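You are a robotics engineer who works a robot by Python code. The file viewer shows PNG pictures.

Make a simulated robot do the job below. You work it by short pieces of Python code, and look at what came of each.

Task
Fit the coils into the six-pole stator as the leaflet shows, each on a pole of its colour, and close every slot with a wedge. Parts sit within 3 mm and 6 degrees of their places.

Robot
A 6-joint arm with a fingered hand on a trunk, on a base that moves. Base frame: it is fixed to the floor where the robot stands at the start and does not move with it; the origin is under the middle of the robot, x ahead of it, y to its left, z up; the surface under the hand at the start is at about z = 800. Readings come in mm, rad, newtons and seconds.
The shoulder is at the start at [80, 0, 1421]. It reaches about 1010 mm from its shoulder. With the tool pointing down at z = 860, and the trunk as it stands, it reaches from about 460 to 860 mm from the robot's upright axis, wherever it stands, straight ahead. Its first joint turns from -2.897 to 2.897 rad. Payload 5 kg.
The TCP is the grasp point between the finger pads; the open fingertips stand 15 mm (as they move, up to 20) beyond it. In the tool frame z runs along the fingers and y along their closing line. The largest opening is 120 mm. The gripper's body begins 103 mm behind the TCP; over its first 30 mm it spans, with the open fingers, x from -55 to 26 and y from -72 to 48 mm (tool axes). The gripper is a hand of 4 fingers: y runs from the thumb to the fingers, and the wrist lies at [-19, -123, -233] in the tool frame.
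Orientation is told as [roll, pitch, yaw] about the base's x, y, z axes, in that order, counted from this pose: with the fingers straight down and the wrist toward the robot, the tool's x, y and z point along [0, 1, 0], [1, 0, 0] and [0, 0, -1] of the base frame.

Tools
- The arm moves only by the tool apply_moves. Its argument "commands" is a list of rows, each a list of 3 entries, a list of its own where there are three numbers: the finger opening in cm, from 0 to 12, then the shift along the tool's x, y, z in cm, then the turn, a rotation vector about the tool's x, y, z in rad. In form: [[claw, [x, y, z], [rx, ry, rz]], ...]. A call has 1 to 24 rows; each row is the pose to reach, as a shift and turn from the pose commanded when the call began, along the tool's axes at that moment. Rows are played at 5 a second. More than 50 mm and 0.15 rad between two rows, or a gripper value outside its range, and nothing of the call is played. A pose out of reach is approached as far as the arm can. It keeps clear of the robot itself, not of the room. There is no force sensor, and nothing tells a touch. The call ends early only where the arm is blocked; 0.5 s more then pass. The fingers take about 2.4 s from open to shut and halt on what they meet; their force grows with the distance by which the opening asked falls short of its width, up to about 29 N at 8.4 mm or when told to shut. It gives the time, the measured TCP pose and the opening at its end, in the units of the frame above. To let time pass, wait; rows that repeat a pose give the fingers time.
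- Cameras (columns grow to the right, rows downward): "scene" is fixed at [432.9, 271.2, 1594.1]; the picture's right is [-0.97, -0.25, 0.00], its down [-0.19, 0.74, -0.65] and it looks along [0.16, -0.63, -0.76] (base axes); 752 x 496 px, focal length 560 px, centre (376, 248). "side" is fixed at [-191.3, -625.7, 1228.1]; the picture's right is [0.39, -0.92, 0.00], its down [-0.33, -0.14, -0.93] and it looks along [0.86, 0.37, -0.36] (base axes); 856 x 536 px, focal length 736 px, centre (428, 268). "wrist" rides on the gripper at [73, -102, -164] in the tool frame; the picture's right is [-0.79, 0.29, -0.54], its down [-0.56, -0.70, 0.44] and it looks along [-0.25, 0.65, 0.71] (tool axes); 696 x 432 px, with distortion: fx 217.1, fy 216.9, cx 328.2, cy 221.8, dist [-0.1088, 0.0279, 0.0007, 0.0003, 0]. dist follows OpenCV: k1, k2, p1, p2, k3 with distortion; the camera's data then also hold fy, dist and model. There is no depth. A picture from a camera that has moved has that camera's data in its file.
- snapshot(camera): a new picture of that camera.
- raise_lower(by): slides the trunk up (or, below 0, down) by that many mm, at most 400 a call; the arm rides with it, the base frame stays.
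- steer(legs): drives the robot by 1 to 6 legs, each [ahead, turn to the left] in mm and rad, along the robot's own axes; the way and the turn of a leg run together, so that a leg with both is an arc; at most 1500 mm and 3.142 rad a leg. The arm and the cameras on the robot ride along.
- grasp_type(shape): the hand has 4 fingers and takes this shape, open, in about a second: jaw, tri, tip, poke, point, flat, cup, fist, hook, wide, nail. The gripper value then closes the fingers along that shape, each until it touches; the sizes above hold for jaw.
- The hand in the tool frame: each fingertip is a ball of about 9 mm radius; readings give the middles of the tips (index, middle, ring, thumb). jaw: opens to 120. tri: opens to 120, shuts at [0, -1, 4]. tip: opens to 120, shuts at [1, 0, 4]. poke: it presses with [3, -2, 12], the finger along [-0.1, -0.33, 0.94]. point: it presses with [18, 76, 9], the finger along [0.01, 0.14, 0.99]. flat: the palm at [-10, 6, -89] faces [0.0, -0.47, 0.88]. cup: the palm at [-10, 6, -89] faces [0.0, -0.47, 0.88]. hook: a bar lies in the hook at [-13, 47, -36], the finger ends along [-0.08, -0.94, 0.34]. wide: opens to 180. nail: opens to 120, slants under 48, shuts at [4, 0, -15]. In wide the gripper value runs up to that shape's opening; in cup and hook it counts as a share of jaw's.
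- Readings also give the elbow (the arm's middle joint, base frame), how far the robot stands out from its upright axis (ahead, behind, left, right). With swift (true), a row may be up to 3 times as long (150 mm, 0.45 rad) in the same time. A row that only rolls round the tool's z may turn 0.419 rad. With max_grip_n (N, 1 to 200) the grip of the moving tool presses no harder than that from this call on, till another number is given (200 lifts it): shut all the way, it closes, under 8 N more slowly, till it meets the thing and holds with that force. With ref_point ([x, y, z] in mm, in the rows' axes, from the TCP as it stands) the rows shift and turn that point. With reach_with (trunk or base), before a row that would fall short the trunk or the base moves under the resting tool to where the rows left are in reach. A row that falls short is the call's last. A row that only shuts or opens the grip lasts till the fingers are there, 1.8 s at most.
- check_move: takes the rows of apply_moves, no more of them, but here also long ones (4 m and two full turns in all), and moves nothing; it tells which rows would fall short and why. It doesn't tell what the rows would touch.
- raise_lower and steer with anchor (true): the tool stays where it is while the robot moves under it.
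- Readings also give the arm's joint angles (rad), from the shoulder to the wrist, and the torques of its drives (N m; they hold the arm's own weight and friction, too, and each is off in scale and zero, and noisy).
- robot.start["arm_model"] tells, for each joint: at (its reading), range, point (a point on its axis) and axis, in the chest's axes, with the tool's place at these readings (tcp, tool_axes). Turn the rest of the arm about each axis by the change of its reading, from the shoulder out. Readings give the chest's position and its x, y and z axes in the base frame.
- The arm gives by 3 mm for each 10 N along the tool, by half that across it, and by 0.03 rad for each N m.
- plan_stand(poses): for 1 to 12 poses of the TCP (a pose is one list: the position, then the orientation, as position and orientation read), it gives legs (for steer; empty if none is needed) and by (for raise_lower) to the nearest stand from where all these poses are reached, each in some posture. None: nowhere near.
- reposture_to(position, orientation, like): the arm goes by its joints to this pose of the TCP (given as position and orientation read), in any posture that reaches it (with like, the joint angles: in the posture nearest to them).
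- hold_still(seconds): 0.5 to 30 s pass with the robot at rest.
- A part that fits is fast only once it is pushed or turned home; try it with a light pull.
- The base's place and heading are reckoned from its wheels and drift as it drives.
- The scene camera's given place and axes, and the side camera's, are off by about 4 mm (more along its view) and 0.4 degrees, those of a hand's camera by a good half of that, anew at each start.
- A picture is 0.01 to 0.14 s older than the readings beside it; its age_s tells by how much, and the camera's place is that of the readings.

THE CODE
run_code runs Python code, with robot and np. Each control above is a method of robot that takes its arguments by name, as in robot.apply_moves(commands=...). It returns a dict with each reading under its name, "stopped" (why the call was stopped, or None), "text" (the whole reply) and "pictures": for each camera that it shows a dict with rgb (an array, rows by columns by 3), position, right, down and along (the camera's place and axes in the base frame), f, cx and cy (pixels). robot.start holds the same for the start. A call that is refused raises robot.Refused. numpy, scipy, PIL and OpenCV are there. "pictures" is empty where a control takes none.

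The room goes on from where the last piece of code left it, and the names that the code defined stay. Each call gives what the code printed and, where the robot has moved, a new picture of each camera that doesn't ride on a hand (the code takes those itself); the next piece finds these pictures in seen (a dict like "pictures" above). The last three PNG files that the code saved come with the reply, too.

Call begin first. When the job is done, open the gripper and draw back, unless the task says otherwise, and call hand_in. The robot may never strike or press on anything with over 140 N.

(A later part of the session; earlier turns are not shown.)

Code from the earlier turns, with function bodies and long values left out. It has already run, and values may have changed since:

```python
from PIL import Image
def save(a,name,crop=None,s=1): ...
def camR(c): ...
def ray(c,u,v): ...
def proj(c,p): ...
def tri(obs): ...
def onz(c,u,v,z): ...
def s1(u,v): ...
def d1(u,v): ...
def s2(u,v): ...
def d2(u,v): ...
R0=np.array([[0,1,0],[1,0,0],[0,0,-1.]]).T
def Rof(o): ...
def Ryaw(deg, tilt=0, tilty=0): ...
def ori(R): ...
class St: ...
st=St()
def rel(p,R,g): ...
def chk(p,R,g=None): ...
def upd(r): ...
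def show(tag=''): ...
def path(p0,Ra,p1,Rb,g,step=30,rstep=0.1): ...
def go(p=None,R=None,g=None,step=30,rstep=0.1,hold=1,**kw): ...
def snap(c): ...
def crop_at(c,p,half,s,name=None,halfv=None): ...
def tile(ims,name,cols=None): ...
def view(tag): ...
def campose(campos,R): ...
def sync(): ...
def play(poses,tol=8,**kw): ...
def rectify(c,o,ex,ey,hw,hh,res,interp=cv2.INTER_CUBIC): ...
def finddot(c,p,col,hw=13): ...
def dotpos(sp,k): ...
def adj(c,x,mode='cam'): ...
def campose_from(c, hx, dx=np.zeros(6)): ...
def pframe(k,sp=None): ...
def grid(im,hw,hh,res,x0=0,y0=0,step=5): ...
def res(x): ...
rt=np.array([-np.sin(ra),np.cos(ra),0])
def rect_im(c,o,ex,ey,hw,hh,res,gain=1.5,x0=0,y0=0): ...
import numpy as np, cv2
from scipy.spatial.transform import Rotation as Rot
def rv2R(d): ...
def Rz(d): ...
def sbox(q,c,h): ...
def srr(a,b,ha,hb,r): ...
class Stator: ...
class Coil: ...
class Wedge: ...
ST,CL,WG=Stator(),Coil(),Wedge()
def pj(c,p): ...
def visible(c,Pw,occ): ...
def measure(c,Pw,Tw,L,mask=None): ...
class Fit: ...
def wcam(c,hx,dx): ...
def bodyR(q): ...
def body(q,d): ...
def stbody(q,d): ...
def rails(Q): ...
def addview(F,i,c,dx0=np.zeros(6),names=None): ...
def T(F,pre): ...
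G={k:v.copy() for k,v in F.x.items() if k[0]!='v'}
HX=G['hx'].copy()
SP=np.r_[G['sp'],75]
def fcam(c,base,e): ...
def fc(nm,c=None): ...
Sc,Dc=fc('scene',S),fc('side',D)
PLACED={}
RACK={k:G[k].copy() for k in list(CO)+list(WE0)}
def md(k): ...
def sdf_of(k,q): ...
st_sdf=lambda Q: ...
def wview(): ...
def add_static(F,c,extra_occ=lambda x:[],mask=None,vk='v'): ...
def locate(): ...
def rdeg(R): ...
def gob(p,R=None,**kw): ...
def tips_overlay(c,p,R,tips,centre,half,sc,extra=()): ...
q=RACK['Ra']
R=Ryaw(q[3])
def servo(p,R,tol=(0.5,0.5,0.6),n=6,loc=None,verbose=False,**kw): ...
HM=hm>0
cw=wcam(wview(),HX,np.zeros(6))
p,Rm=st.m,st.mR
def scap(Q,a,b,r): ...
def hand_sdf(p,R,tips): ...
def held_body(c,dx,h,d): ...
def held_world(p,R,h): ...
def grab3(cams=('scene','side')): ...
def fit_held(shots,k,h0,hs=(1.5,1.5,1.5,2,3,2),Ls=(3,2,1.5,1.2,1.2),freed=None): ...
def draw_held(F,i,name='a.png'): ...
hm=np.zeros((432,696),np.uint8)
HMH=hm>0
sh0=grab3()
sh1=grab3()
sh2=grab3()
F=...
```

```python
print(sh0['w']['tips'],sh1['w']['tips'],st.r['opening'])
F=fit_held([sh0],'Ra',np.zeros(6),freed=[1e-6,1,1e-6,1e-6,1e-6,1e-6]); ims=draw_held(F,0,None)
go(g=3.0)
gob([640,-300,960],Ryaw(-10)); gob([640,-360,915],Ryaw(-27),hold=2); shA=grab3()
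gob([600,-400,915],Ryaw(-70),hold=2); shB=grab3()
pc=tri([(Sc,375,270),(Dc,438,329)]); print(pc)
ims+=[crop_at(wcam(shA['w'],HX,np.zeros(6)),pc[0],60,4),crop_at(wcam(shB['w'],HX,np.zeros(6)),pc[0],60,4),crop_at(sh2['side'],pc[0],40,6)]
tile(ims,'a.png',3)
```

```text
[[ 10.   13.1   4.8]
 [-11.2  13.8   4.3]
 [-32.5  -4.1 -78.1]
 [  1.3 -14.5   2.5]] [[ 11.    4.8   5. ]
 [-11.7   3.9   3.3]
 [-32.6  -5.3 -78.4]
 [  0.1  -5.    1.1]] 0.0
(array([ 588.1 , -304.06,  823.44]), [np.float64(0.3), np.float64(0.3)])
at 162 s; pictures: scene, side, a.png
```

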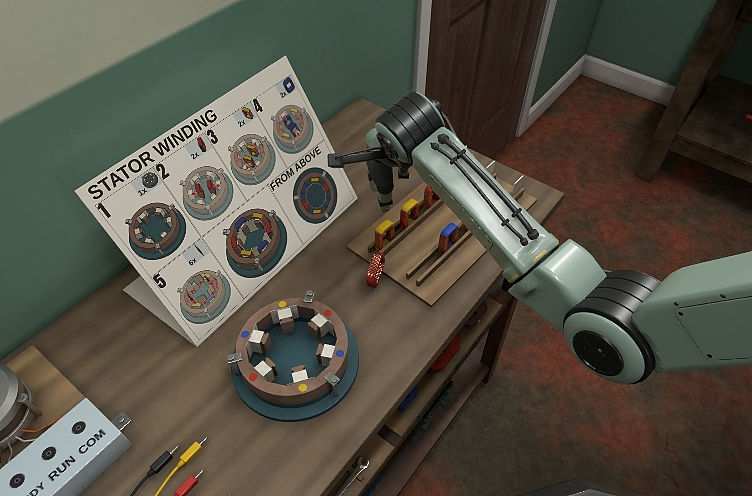

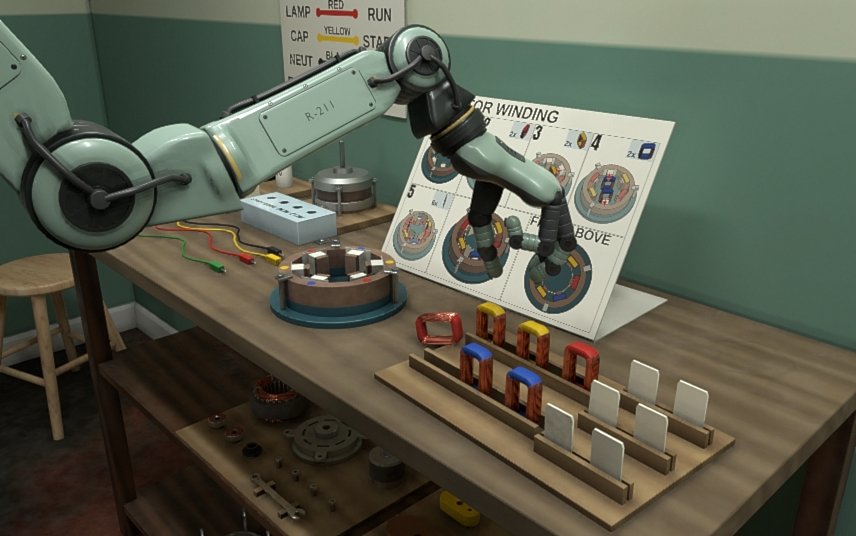

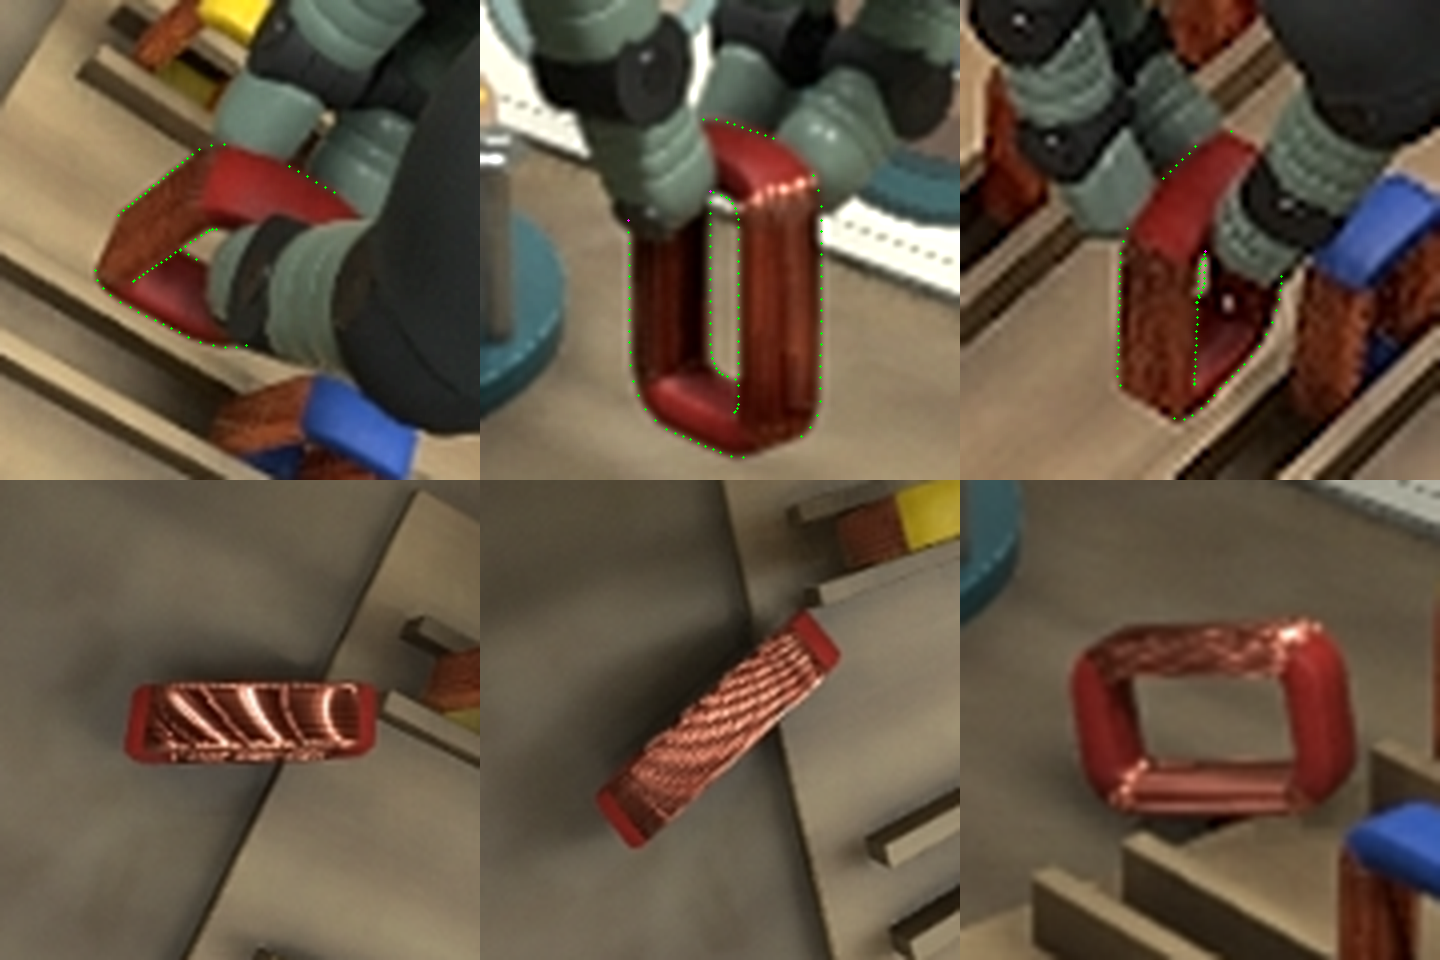

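```python
# pose of the fallen coil (centre, rotation)
best=None
for yaw in (-60,-55,-50,-45):
    Rf=Rz(yaw)@rv2R([84,0,0])
    F=Fit(); F.par('c',np.r_[pc[0],0,0,0],[4,4,4,10,10,10]); G['cd'][1]=29.9
    bd=lambda x,Rf=Rf:(x['c'][:3],rv2R(x['c'][3:])@Rf,G['cd'])
    for i,c in enumerate((shA['w'],shB['w'])):
        cam=add_static(F,c,vk='v%d'%i); F.term(['v%d'%i,'c'],cam,bd,CL,mask=HM,name='f%d'%i)
    for n in ('scene','side'): F.term(['c'],lambda x,n=n:sh2[n],bd,CL,name='f'+n)
    F.run((5,4,3,2,1.5,1.2)); s_=[a for a in F.stats() if a[0][0]=='f']; p_,R_,_=bd(F.x); print(yaw,p_,R_[:,0],R_[:,2],s_)
    sc_=sum(a[2] for a in s_)
    if best is None or sc_<best[0]: best=(sc_,p_,R_)
FALL=best[1:]
q=RACK['Rb']; R=Ryaw(q[3])
gob([560,-450,920],R); gob(q[:3]+[0,0,45],R); servo(q[:3]+R@[0.4,0.6,0]+[0,0,20],R,n=2,tol=(.8,.8,.8))
servo(q[:3]+R@[0.4,0.6,0]+[0,0,-2.7],R,step=8,n=4)
qRb=RACK.pop('Rb'); p_g=st.tp.copy()
def hm_(k,h0,cams=('scene','side'),**kw):
    sh=grab3(cams); F=fit_held([sh],k,h0,**kw); print('t',st.r['t'],'open',st.r['opening'],'h',F.x['h'],'world',held_world(st.lp,st.lR,F.x['h']),[a[1:] for a in F.stats() if a[0][0]=='0']); return F.x['h'].copy()
H=np.array([0,-.4,2.7,0,0,0])
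go(g=0.0,hold=2,max_grip_n=7); H=hm_('Rb',H); print(st.r['fingertips'])
gob(p_g+[0,0,6],step=2); H=hm_('Rb',H)
for i in range(3):
    go(hold=10); H=hm_('Rb',H)
print(st.r['fingertips']); draw_held(st.F,0);
```

```text
-60 [ 592.44 -300.63  823.18] [ 0.61 -0.79  0.07] [-0.76 -0.56  0.35] [('f0', 43, 0.38), ('f1', 44, 0.38), ('fscene', 72, 0.3), ('fside', 73, 0.33)]
-55 [ 586.56 -305.6   823.62] [ 0.68 -0.73  0.05] [-0.71 -0.64  0.31] [('f0', 48, 0.41), ('f1', 46, 0.52), ('fscene', 51, 0.37), ('fside', 77, 0.31)]
-50 [ 588.25 -303.8   824.16] [ 0.71 -0.7   0.06] [-0.66 -0.65  0.37] [('f0', 50, 0.39), ('f1', 49, 0.27), ('fscene', 60, 0.25), ('fside', 88, 0.44)]
-45 [ 589.39 -302.68  824.09] [ 0.74 -0.67  0.07] [-0.64 -0.66  0.4 ] [('f0', 48, 0.28), ('f1', 47, 0.31), ('fscene', 66, 0.35), ('fside', 94, 0.22)]
servo 2 err(tool) [ 0.01  0.33 -0.54] [ 0.21 -0.13  0.27] bias [-0.76  0.61 -0.3 ]
servo 4 err(tool) [-0.67 -0.12  0.42] [ 0.18 -0.17  0.28] bias [-0.48  0.58 -1.1 ]
t 171.5 open 10.0 h [-1.48 -0.27  3.85  2.37 -0.41  0.48] world [ 525.16 -497.89  867.72  -24.19   -0.5     0.72] [(46, 0.12), (53, 0.2), (61, 0.16)]
[[11.6, 12.1, 5.0], [-11.1, 14.0, 3.7], [-33.5, -7.9, -70.0], [-0.3, -17.1, 3.5]]
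t 172.7 open 9.9 h [-1.96  0.23  4.31  3.61 -0.71 -1.65] world [ 525.19 -498.1   873.31  -22.91   -0.79   -1.4 ] [(53, 0.14), (57, 0.23), (74, 0.19)]
t 175.2 open 6.9 h [-1.99 -0.14  3.8   3.41 -0.42 -0.67] world [ 525.16 -498.73  873.39  -23.13   -0.48   -0.43] [(51, 0.12), (59, 0.23), (70, 0.18)]
t 177.5 open 6.7 h [-1.92 -0.01  3.61  3.66 -0.4  -0.87] world [ 525.28 -498.6   873.11  -22.88   -0.46   -0.63] [(52, 0.13), (56, 0.21), (72, 0.17)]
t 179.8 open 6.6 h [-2.2  -0.16  3.54  3.4  -0.5  -0.79] world [ 525.05 -498.5   873.04  -23.14   -0.54   -0.53] [(52, 0.15), (59, 0.23), (68, 0.19)]
[[11.2, 12.3, 6.2], [-11.5, 12.8, 4.5], [-33.5, -4.5, -77.5], [0.0, -16.7, 4.1]]
at 180 s; pictures: scene, side, a.png
```

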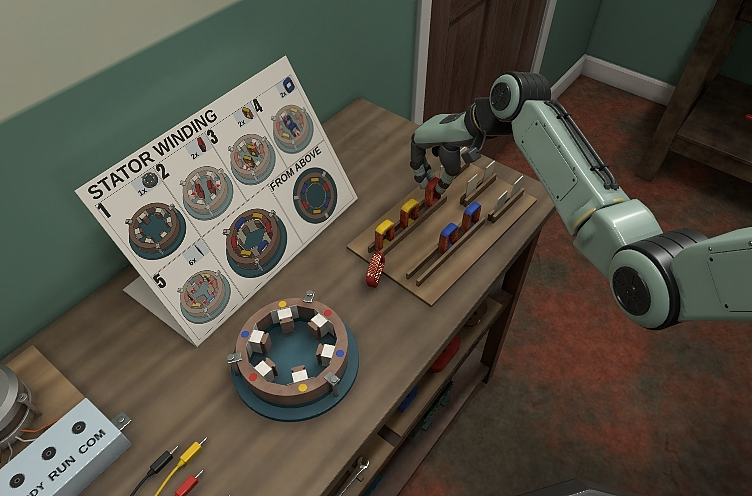

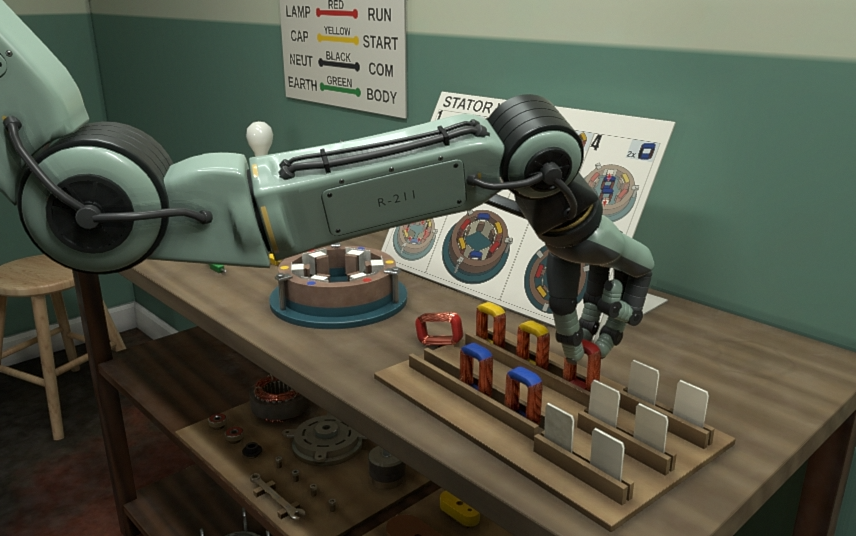

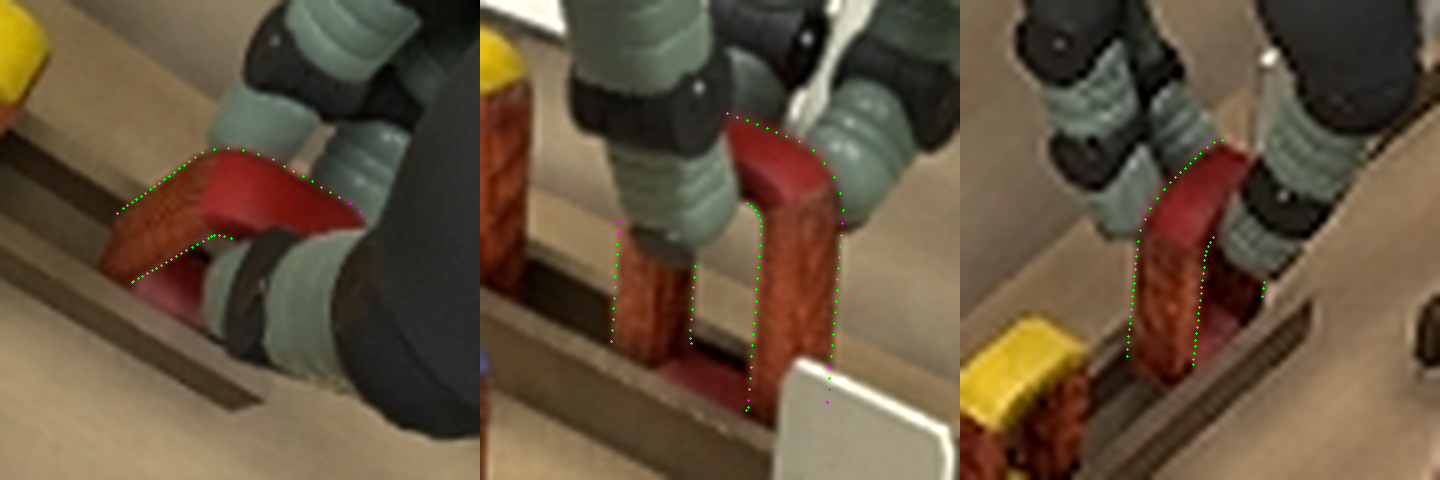

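```python
pb=st.p.copy()
for i in range(3):
    play([(pb+rt*a+[0,0,b],st.R,0.0) for a,b in ((8,0),(-6,0),(8,3),(-6,-2),(0,3),(0,-2),(0,3),(0,0),(0,0))]); H=hm_('Rb',H)
print(st.r['fingertips'])
```

```text
t 181.7 open 6.6 h [-2.09 -0.19  3.62  3.69 -0.67 -1.42] world [ 525.49 -497.11  873.5   -22.83   -0.73   -1.15] [(50, 0.13), (59, 0.21), (76, 0.21)]
t 183.7 open 7.3 h [-2.06 -0.08  3.73  4.09 -1.24 -1.24] world [ 525.43 -496.83  875.08  -22.45   -1.3    -0.99] [(52, 0.14), (59, 0.26), (80, 0.21)]
t 185.7 open 6.8 h [-2.04 -0.1   3.28  3.67 -0.85 -0.57] world [ 525.02 -498.05  872.89  -22.88   -0.94   -0.29] [(52, 0.14), (57, 0.22), (70, 0.21)]
[[11.2, 12.3, 6.2], [-12.0, 14.6, 5.3], [-33.5, -4.5, -77.5], [0.0, -16.7, 4.1]]
at 186 s; pictures: scene, side
```

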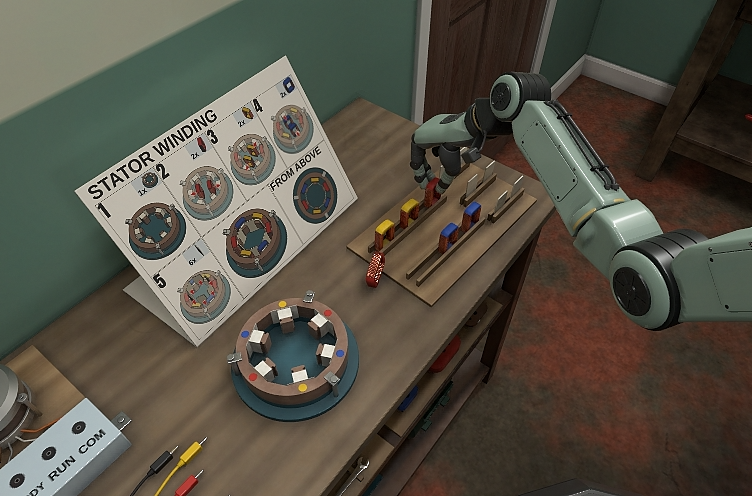

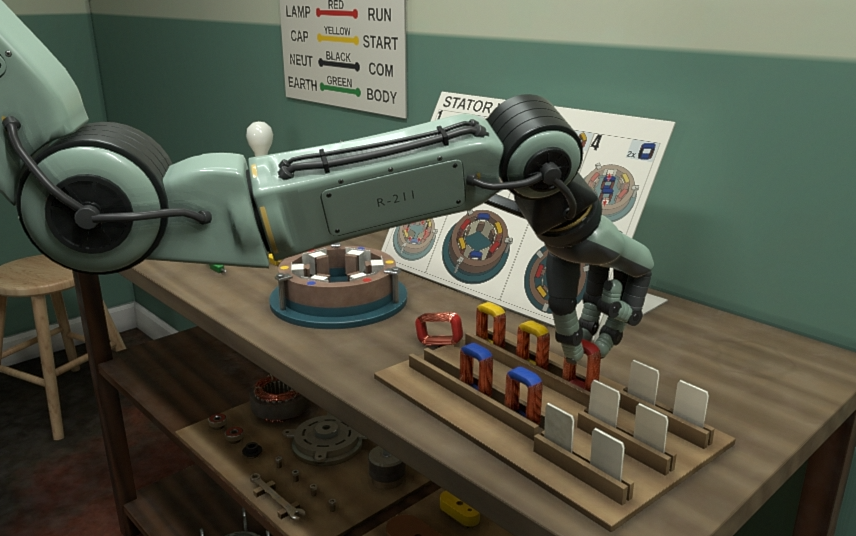

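```python
gob(p_g+[0,0,22],step=4,hold=2); H=hm_('Rb',H)
gob(p_g+[0,0,72],step=8,hold=3); H=hm_('Rb',H)
def held_ok(lo=4): 
    t=np.array(st.r['fingertips']); gap=(t[0,1]+t[1,1])/2-t[3,1]
    if gap<22: raise RuntimeError('lost? gap %.1f'%gap)
for p,y in (([570,-420,938],-27),([650,-300,938],-27),([668,-180,938],-27),([668,-113,935],-27)):
    gob(p,Ryaw(y),step=12,rstep=0.04); held_ok()
H=hm_('Rb',H); draw_held(st.F,0);
```

```text
t 187.0 open 6.8 h [-1.94 -0.31  3.29  4.64  1.04 -0.26] world [ 523.84 -498.22  889.78  -21.87    1.3    -0.23] [(72, 0.13), (78, 0.14), (103, 0.18)]
t 189.1 open 6.8 h [-1.54 -0.47  2.66  5.2   1.18 -0.06] world [ 525.35 -497.22  939.77  -21.36    1.51   -0.04] [(72, 0.13), (77, 0.17), (107, 0.24)]
t 198.8 open 8.3 h [-2.17  0.21  3.63  4.94  0.86  1.01] world [ 666.28 -112.12  937.89  -21.59    1.1     0.86] [(71, 0.15), (66, 0.18), (105, 0.19)]
at 199 s; pictures: scene, side, a.png
```

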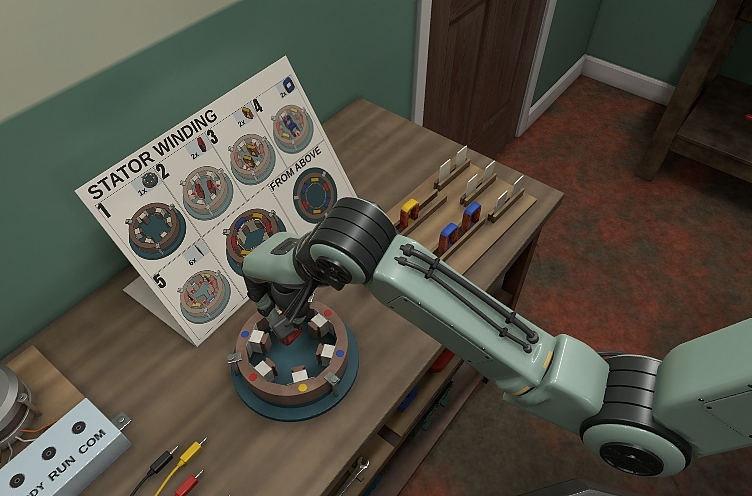

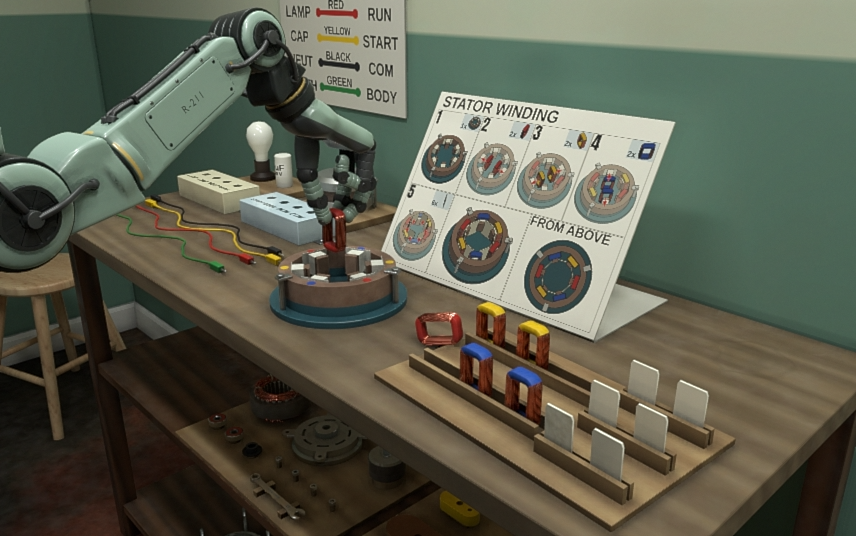

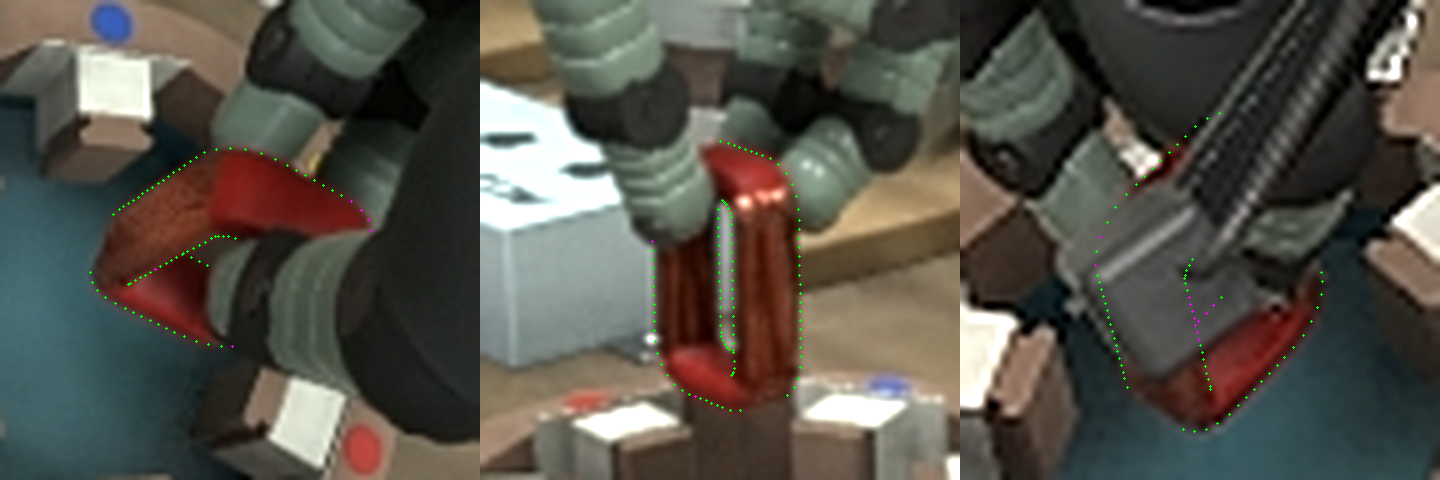

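```python
def hand_for(q,h):
    Hf=bodyR(q)@bodyR(h).T; return q[:3]-Hf@h[:3],Hf@R0
def pole_q(k,r,ztop,t=0):
    O,er,et=pframe(k); yaw=(SP[3]+60*k+100)%180-100
    return np.r_[(O+er*r+et*t)[:2],ztop,yaw,0,0]
def in_pole(k,q):
    O,er,et=pframe(k); Rb=bodyR(q); d=q[:3]-O; up=Rb[:,2]; yaw=(q[3]-SP[3]-60*k+90)%180-90
    return np.array([d@er,d@et,q[2],yaw,np.degrees(np.arcsin(up@er)),np.degrees(np.arcsin(up@et))])
st.k=None; st.H=None
def meas(k,cams=('scene','side'),hs=(1,1,1,1.5,2,1.5),tag='',Ls=(3,2,1.5,1.2)):
    sh=grab3(cams); F=fit_held([sh],st.k,st.H,hs=hs,Ls=Ls); st.H=F.x['h'].copy(); st.q=held_world(st.lp,st.lR,st.H); st.sh=sh
    print(tag,'pole r,t,z,yaw,lean,roll',in_pole(k,st.q),'h',st.H,[a[1:] for a in F.stats() if a[0][0]=='0']); return st.q
def pservo(k,q,tol=(0.4,0.4,0.6),rtol=0.7,n=5,step=5,**kw):
    for i in range(n):
        p,R=hand_for(q,st.H); gob(p,R,step=step,rstep=0.04,hold=2); meas(k,**kw)
        e=st.lp-p; er=rdeg(st.lR@R.T); d=in_pole(k,st.q)-in_pole(k,q)
        if np.all(np.abs(d[:3])<tol) and np.abs(d[3:]).max()<rtol: return True
        if np.linalg.norm(e)>6: raise RuntimeError('far off %s'%e)
        if i<n-1:
            st.b=st.b+e*(0.8 if i==0 else 0.5)
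            if np.abs(er).max()>=0.5: st.rb=st.rb+er*0.7
    return False
st.k='Rb'; st.H=H.copy(); K=1
p,R=hand_for(pole_q(K,0,925),st.H); gob(p,R,step=8,rstep=0.05); held_ok(); meas(K)
p,R=hand_for(pole_q(K,15,890),st.H); gob(p,R,step=8,rstep=0.05); held_ok(); meas(K)
pservo(K,pole_q(K,26,874.3),n=4); draw_held(st.F,0);
```

```text
pole r,t,z,yaw,lean,roll [ -0.26   0.06 924.97   0.25   0.19   0.09] h [-2.09  0.48  3.52  5.02  0.92  0.77] [(69, 0.19), (62, 0.24), (108, 0.22)]
 pole r,t,z,yaw,lean,roll [ 14.39  -1.02 888.85  -0.73   0.08  -0.03] h [-2.05  0.23  3.57  4.09  0.85  0.71] [(70, 0.11), (55, 0.18), (100, 0.25)]
 pole r,t,z,yaw,lean,roll [ 25.58  -1.42 874.01   0.72   0.16  -0.81] h [-1.99 -0.18  3.42  4.5   0.89  1.4 ] [(71, 0.13), (50, 0.18), (75, 0.34)]
 pole r,t,z,yaw,lean,roll [ 26.     0.66 874.07   1.04  -1.03  -0.42] h [-2.24 -0.59  3.34  5.3  -0.23  1.79] [(67, 0.12), (46, 0.15), (71, 0.21)]
 pole r,t,z,yaw,lean,roll [ 25.79   0.61 873.41   0.53  -0.1    0.04] h [-2.16 -0.5   3.1   5.32 -0.42  1.53] [(66, 0.17), (48, 0.28), (73, 0.2)]
 pole r,t,z,yaw,lean,roll [ 26.31  -0.39 874.1    0.02  -0.09   0.06] h [-2.24 -0.56  3.25  5.29 -0.49  1.53] [(70, 0.19), (48, 0.2), (76, 0.21)]
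at 210 s; pictures: scene, side, a.png
```

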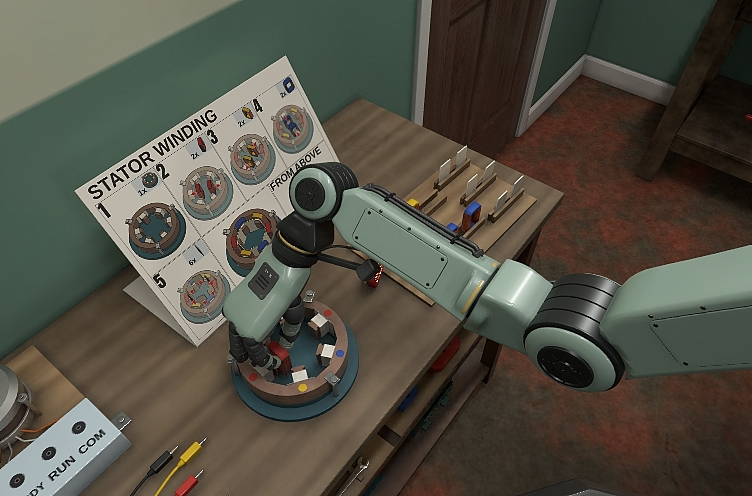

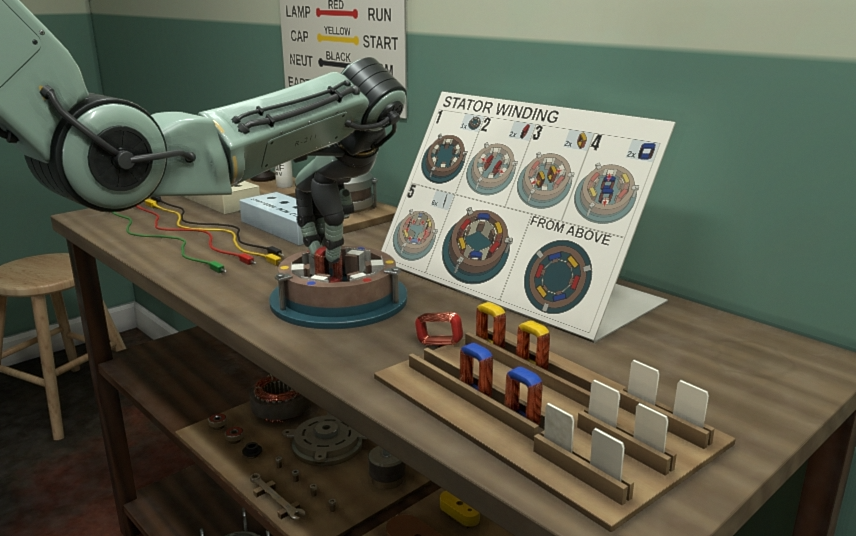

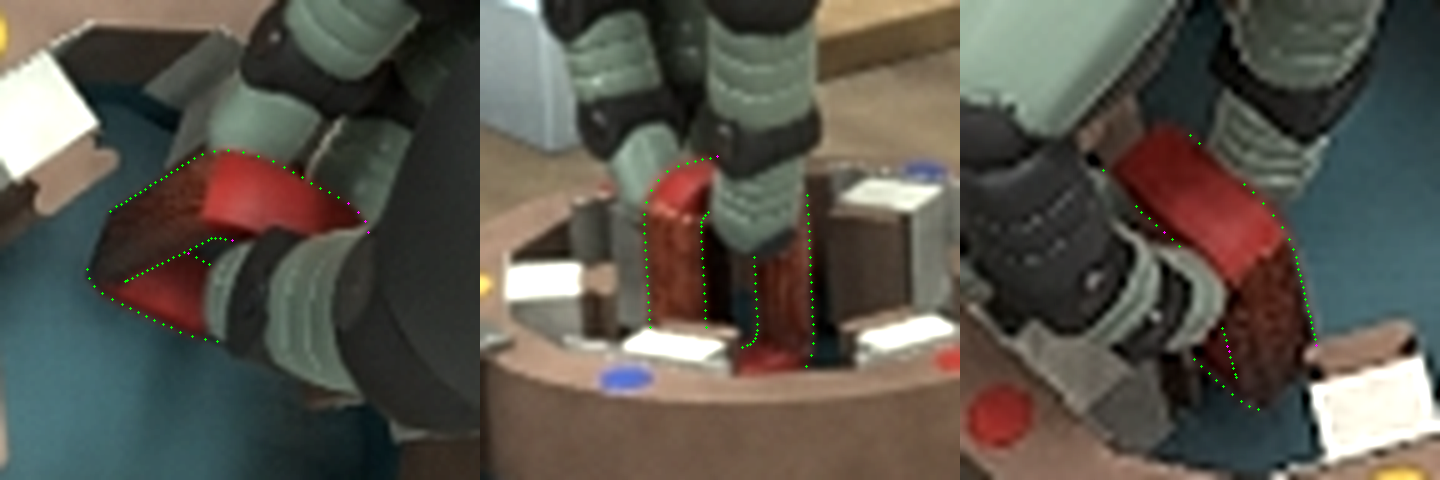

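```python
def advance(k,rs,z,t=0,lim=(1.5,3.5),**kw):
    Href=st.H.copy()
    for r in rs:
        p,R=hand_for(pole_q(k,r,z,t),Href); gob(p,R,step=2,hold=2); meas(k,tag='r%g'%r,**kw)
        dh=st.H-Href
        if np.abs(dh[:3]).max()>lim[0] or np.abs(dh[3:]).max()>lim[1]: print('grip shifted',dh); return False
        e=st.lp-p; st.b=st.b+np.clip(e,-1,1)*0.35
    return True
advance(K,[30,33,36,39,42,46],874.2); draw_held(st.F,0);
```

```text
r30 pole r,t,z,yaw,lean,roll [ 29.56   0.07 874.1   -0.22   0.79  -0.24] h [-1.99 -0.42  3.23  5.05  0.41  1.82] [(70, 0.17), (49, 0.22), (74, 0.2)]
r33 pole r,t,z,yaw,lean,roll [ 33.23  -0.23 874.25  -0.39   0.6   -0.13] h [-2.14 -0.39  3.34  4.87  0.22  1.72] [(68, 0.18), (48, 0.14), (74, 0.18)]
r36 pole r,t,z,yaw,lean,roll [ 35.37   0.09 874.26  -0.61   0.63  -0.15] h [-2.19 -0.39  3.34  4.66  0.26  1.73] [(62, 0.16), (52, 0.14), (67, 0.2)]
r39 pole r,t,z,yaw,lean,roll [ 39.72   0.34 873.44  -0.3    0.64  -0.16] h [-2.13 -0.31  3.35  4.96  0.27  1.73] [(61, 0.18), (51, 0.23), (64, 0.22)]
r42 pole r,t,z,yaw,lean,roll [ 41.67   0.24 873.13  -1.04   0.38   0.18] h [-2.18 -0.25  3.11  4.22  0.03  1.39] [(66, 0.2), (51, 0.32), (58, 0.2)]
r46 pole r,t,z,yaw,lean,roll [ 46.09   0.4  874.62  -0.77   0.68   0.58] h [-2.21 -0.36  3.28  4.5   0.28  1.  ] [(60, 0.13), (47, 0.16), (55, 0.17)]
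at 216 s; pictures: scene, side, a.png
```

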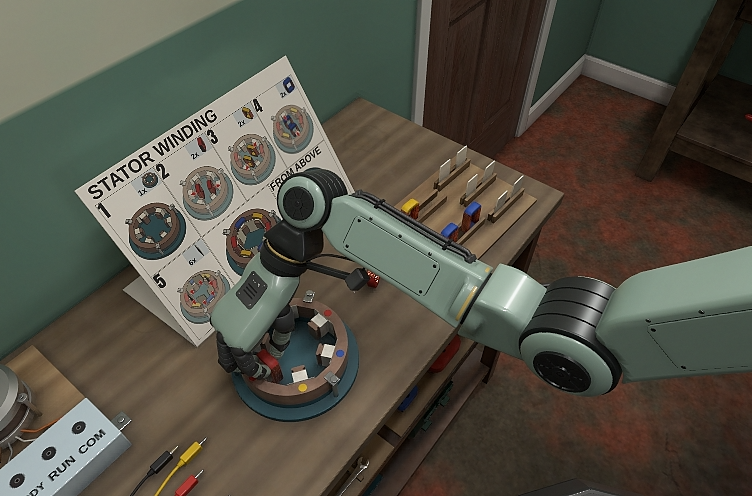

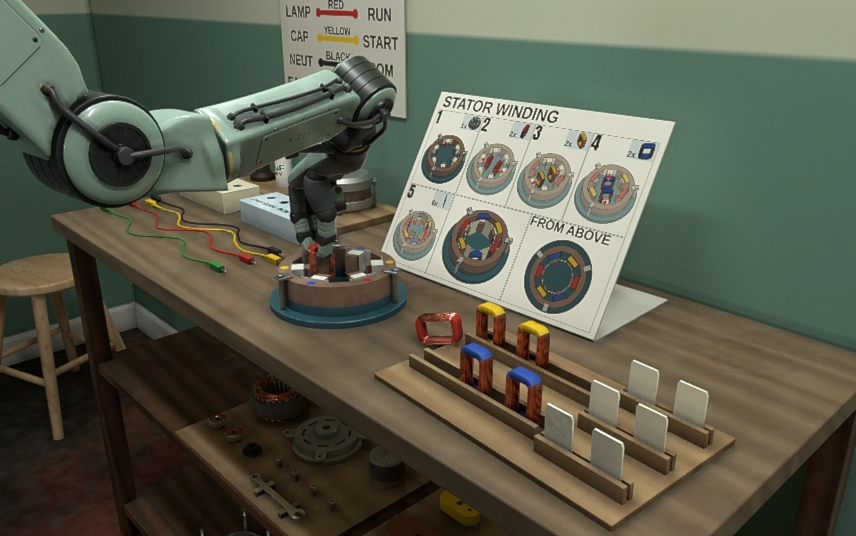

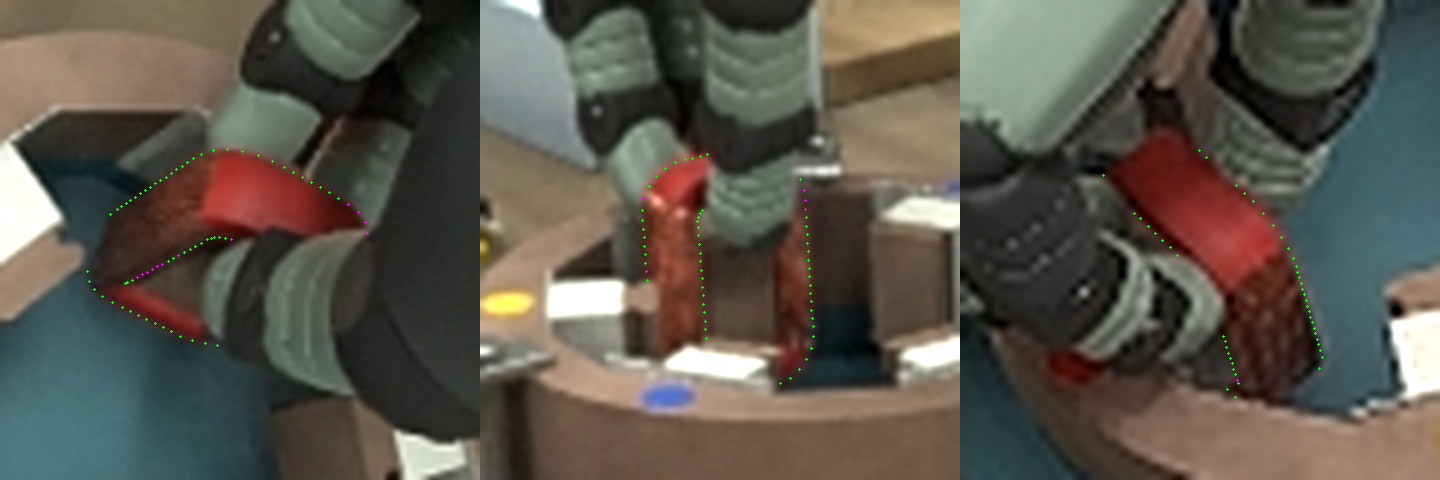

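```python
advance(K,[48,50,52,54,56,57.5,58.5],875.0); draw_held(st.F,0); print(st.r['fingertips'])
```

```text
r48 pole r,t,z,yaw,lean,roll [ 48.56   0.14 874.93  -0.33   0.14  -0.03] h [-2.16 -0.28  3.05  4.13  0.51  1.12] [(67, 0.18), (46, 0.11), (54, 0.28)]
r50 pole r,t,z,yaw,lean,roll [ 50.11   0.11 875.34   0.35  -0.16  -0.03] h [-2.08 -0.12  2.96  4.8   0.2   1.09] [(68, 0.16), (45, 0.2), (57, 0.24)]
r52 pole r,t,z,yaw,lean,roll [ 51.38   0.5  875.54   0.15   0.46   0.88] h [-2.18 -0.16  3.22  4.64  0.8   0.24] [(57, 0.27), (43, 0.21), (54, 0.2)]
r54 pole r,t,z,yaw,lean,roll [ 54.6    0.98 875.03   1.67   0.12   1.82] h [-2.19  0.6   3.27  6.09  0.47 -0.77] [(53, 0.25), (42, 0.14), (59, 0.25)]
r56 pole r,t,z,yaw,lean,roll [ 56.32   0.72 875.47   1.03  -0.15   0.68] h [-2.28  0.34  3.08  5.44  0.16  0.37] [(57, 0.11), (36, 0.11), (57, 0.3)]
r57.5 pole r,t,z,yaw,lean,roll [ 56.82   0.47 875.39   0.7    0.26   0.15] h [-2.23 -0.02  2.94  5.18  0.55  0.89] [(56, 0.07), (34, 0.15), (61, 0.18)]
r58.5 pole r,t,z,yaw,lean,roll [ 57.86   0.69 875.48  -0.49   0.43   0.66] h [-2.41  0.41  2.97  4.02  0.75  0.35] [(56, 0.09), (36, 0.2), (58, 0.21)]
[[12.2, 11.8, 5.1], [-12.0, 14.6, 5.3], [-33.5, -4.5, -77.5], [0.1, -17.3, 4.0]]
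at 222 s; pictures: scene, side, a.png
```

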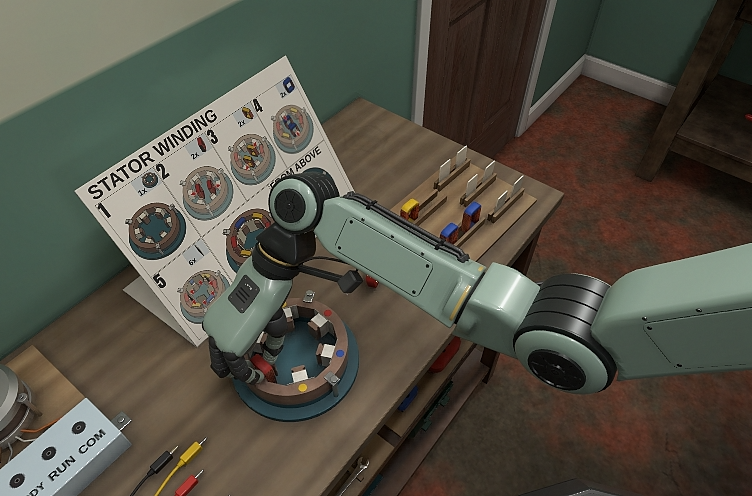

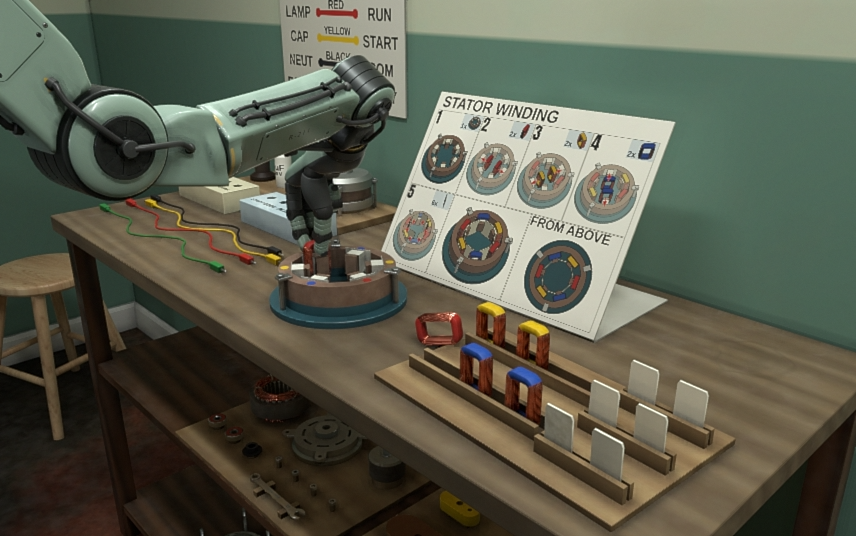

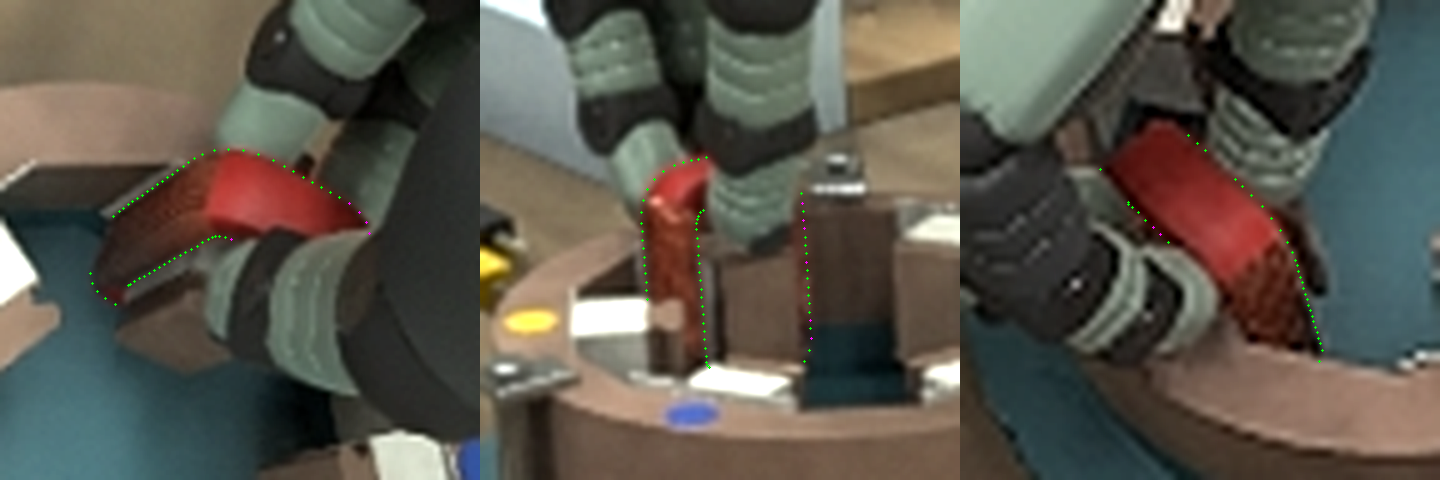

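```python
advance(K,[59.2,60.0],874.6,t=-0.3); print(st.r['fingertips'])
```

```text
r59.2 pole r,t,z,yaw,lean,roll [ 57.93  -0.2  875.37  -0.62   0.3   -0.5 ] h [-2.71  0.46  3.28  3.38  1.26  0.98] [(57, 0.12), (39, 0.26), (56, 0.21)]
r60 pole r,t,z,yaw,lean,roll [ 58.39   0.13 874.35  -0.8    1.7   -0.15] h [-2.97  0.36  3.21  3.25  2.56  0.67] [(57, 0.09), (34, 0.2), (57, 0.24)]
[[12.2, 11.8, 5.1], [-11.1, 12.7, 4.5], [-33.5, -4.5, -77.5], [-0.2, -18.4, 3.1]]
at 223 s; pictures: scene, side
```

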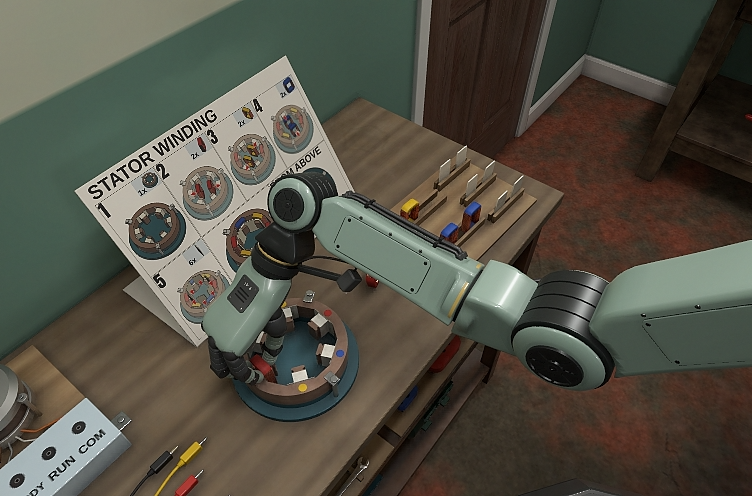

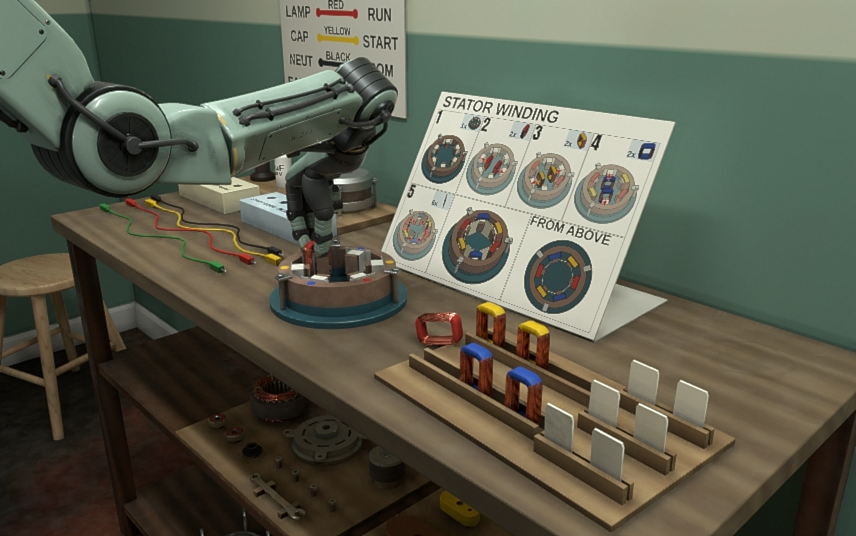

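```python
O,er,et=pframe(K)
gob(st.tp-er*1.2+[0,0,-1.2],step=1,hold=2); meas(K)
go(g=2.2,hold=3); print(st.r['fingertips'])
gob(st.tp+[0,0,30],step=5,hold=1)
def fit_placed(items,shots,Ls=(3,2,1.5,1.2),sg=(1.5,1,2,2,2,2)):
    # items: name->initial pose
    F=Fit()
    for k,q in items.items(): F.par(k,q,sg)
    for i,sh in enumerate(shots):
        c=sh['w']; vk='v%d'%i
        cam=add_static(F,c,vk=vk,extra_occ=lambda x:[sdf_of(k,x[k]) for k in items])
        for k in items:
            m,d=md(k); bd=lambda x,k=k,d=d:body(x[k],d)
            oc=lambda x,k=k,c=c:[st_sdf,hand_sdf(c['tcp'],c['R'],c['tips'])]+[sdf_of(j,q) for j,q in PLACED.items() if j not in items]+[sdf_of(j,x[j]) for j in items if j!=k]+([rails] if x[k][1]<-250 else [])
            F.term([vk,k],cam,bd,m,occ=oc,mask=HM,name='%d_wrist'%i)
            for n in ('scene','side'):
                if n in sh: F.term([k],lambda x,cc=sh[n]:cc,bd,m,occ=oc,name='%d_%s'%(i,n))
    F.run(Ls); st.F=F; return F
gob([690,-120,915],Ryaw(20),hold=2); a=grab3()
gob([680,-200,925],Ryaw(-10),hold=2); b=grab3()
F=fit_placed({'Rb':pole_q(K,58,870.6)},[a,b]); print(in_pole(K,F.x['Rb']),F.sd['Rb'],F.stats()); tile(draw_held(F,0,None)[:1]+draw_held(F,1,None)[1:],'a.png')
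```

```text
pole r,t,z,yaw,lean,roll [ 58.25  -0.57 873.39  -0.53   1.18  -0.98] h [-2.91  0.44  3.08  3.47  2.14  1.45] [(58, 0.11), (34, 0.34), (56, 0.2)]
[[11.4, 19.8, 5.2], [-11.7, 20.3, 4.4], [-33.0, -8.6, -65.7], [-0.2, -22.1, 3.4]]
[ 56.73  -1.76 868.26   0.85  -0.48  -1.87] [0.16 0.09 0.1  0.25 0.2  0.36] [('w_st', 210, 0.07), ('0_wrist', 56, 0.35), ('0_scene', 44, 0.27), ('0_side', 71, 0.34), ('w_st', 271, 0.08), ('1_wrist', 65, 0.43), ('1_scene', 46, 0.28), ('1_side', 69, 0.35)]
at 231 s; pictures: scene, side, a.png
```

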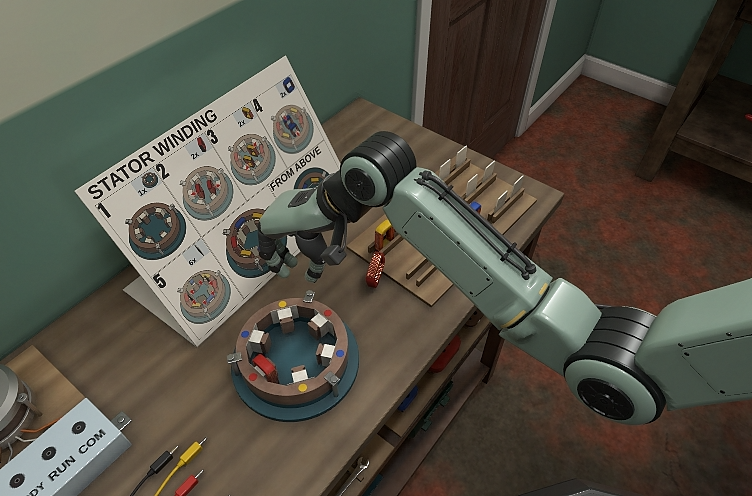

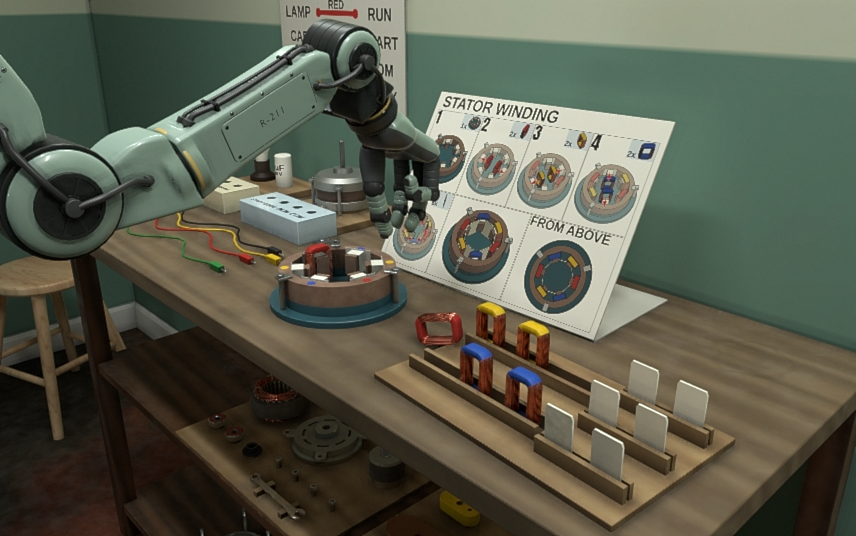

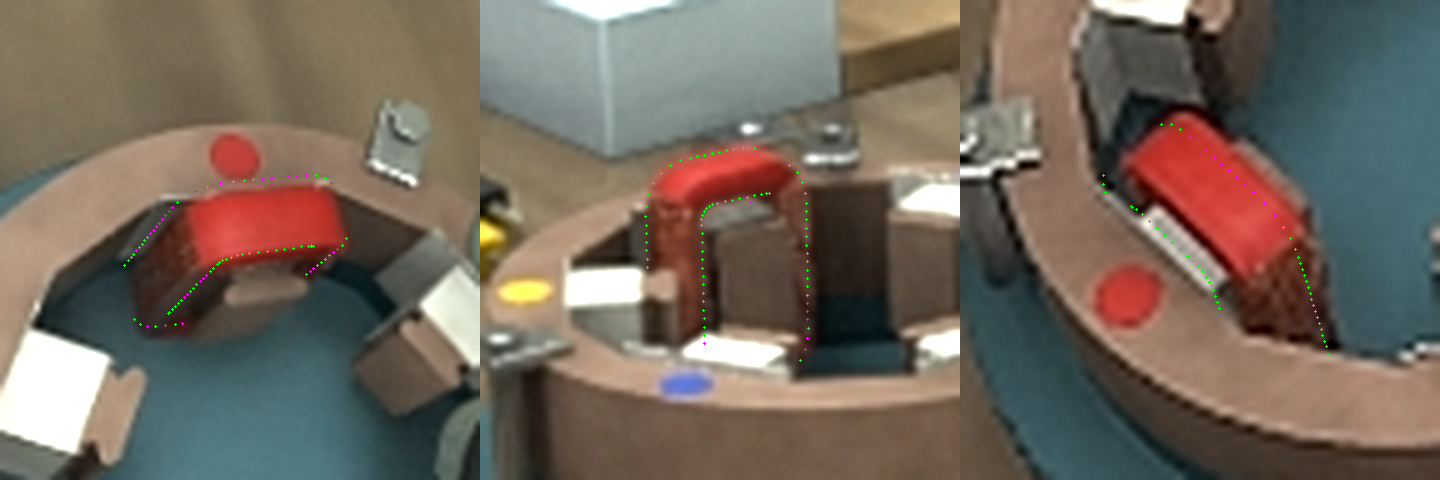

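```python
def score(F):
    r=np.concatenate([t['r'] for t in F.terms if t['name'][0].isdigit()]); n=sum(t['vis'].sum() for t in F.terms if t['name'][0].isdigit()); return np.exp(-0.5*(r/0.3)**2).sum()/max(n,1)
def find_coil(name,k,shots,rs=(58,55,52,49),z=870.6):
    best=None
    for r in rs:
        F=fit_placed({name:pole_q(k,r,z)},shots); s_=score(F)
        if best is None or s_>best[0]: best=(s_,F)
    F=best[1]; st.F=F; print(name,'score %.2f'%best[0],in_pole(k,F.x[name])); return F.x[name].copy()
qc=find_coil('Rb',K,[a,b]); F=st.F; tile(draw_held(F,0,None)[:1]+draw_held(F,1,None)[1:],'a.png')
```

```text
Rb score 0.59 [ 53.94  -0.07 869.64   0.55  -0.29   0.39]
at 231 s; pictures: a.png
```

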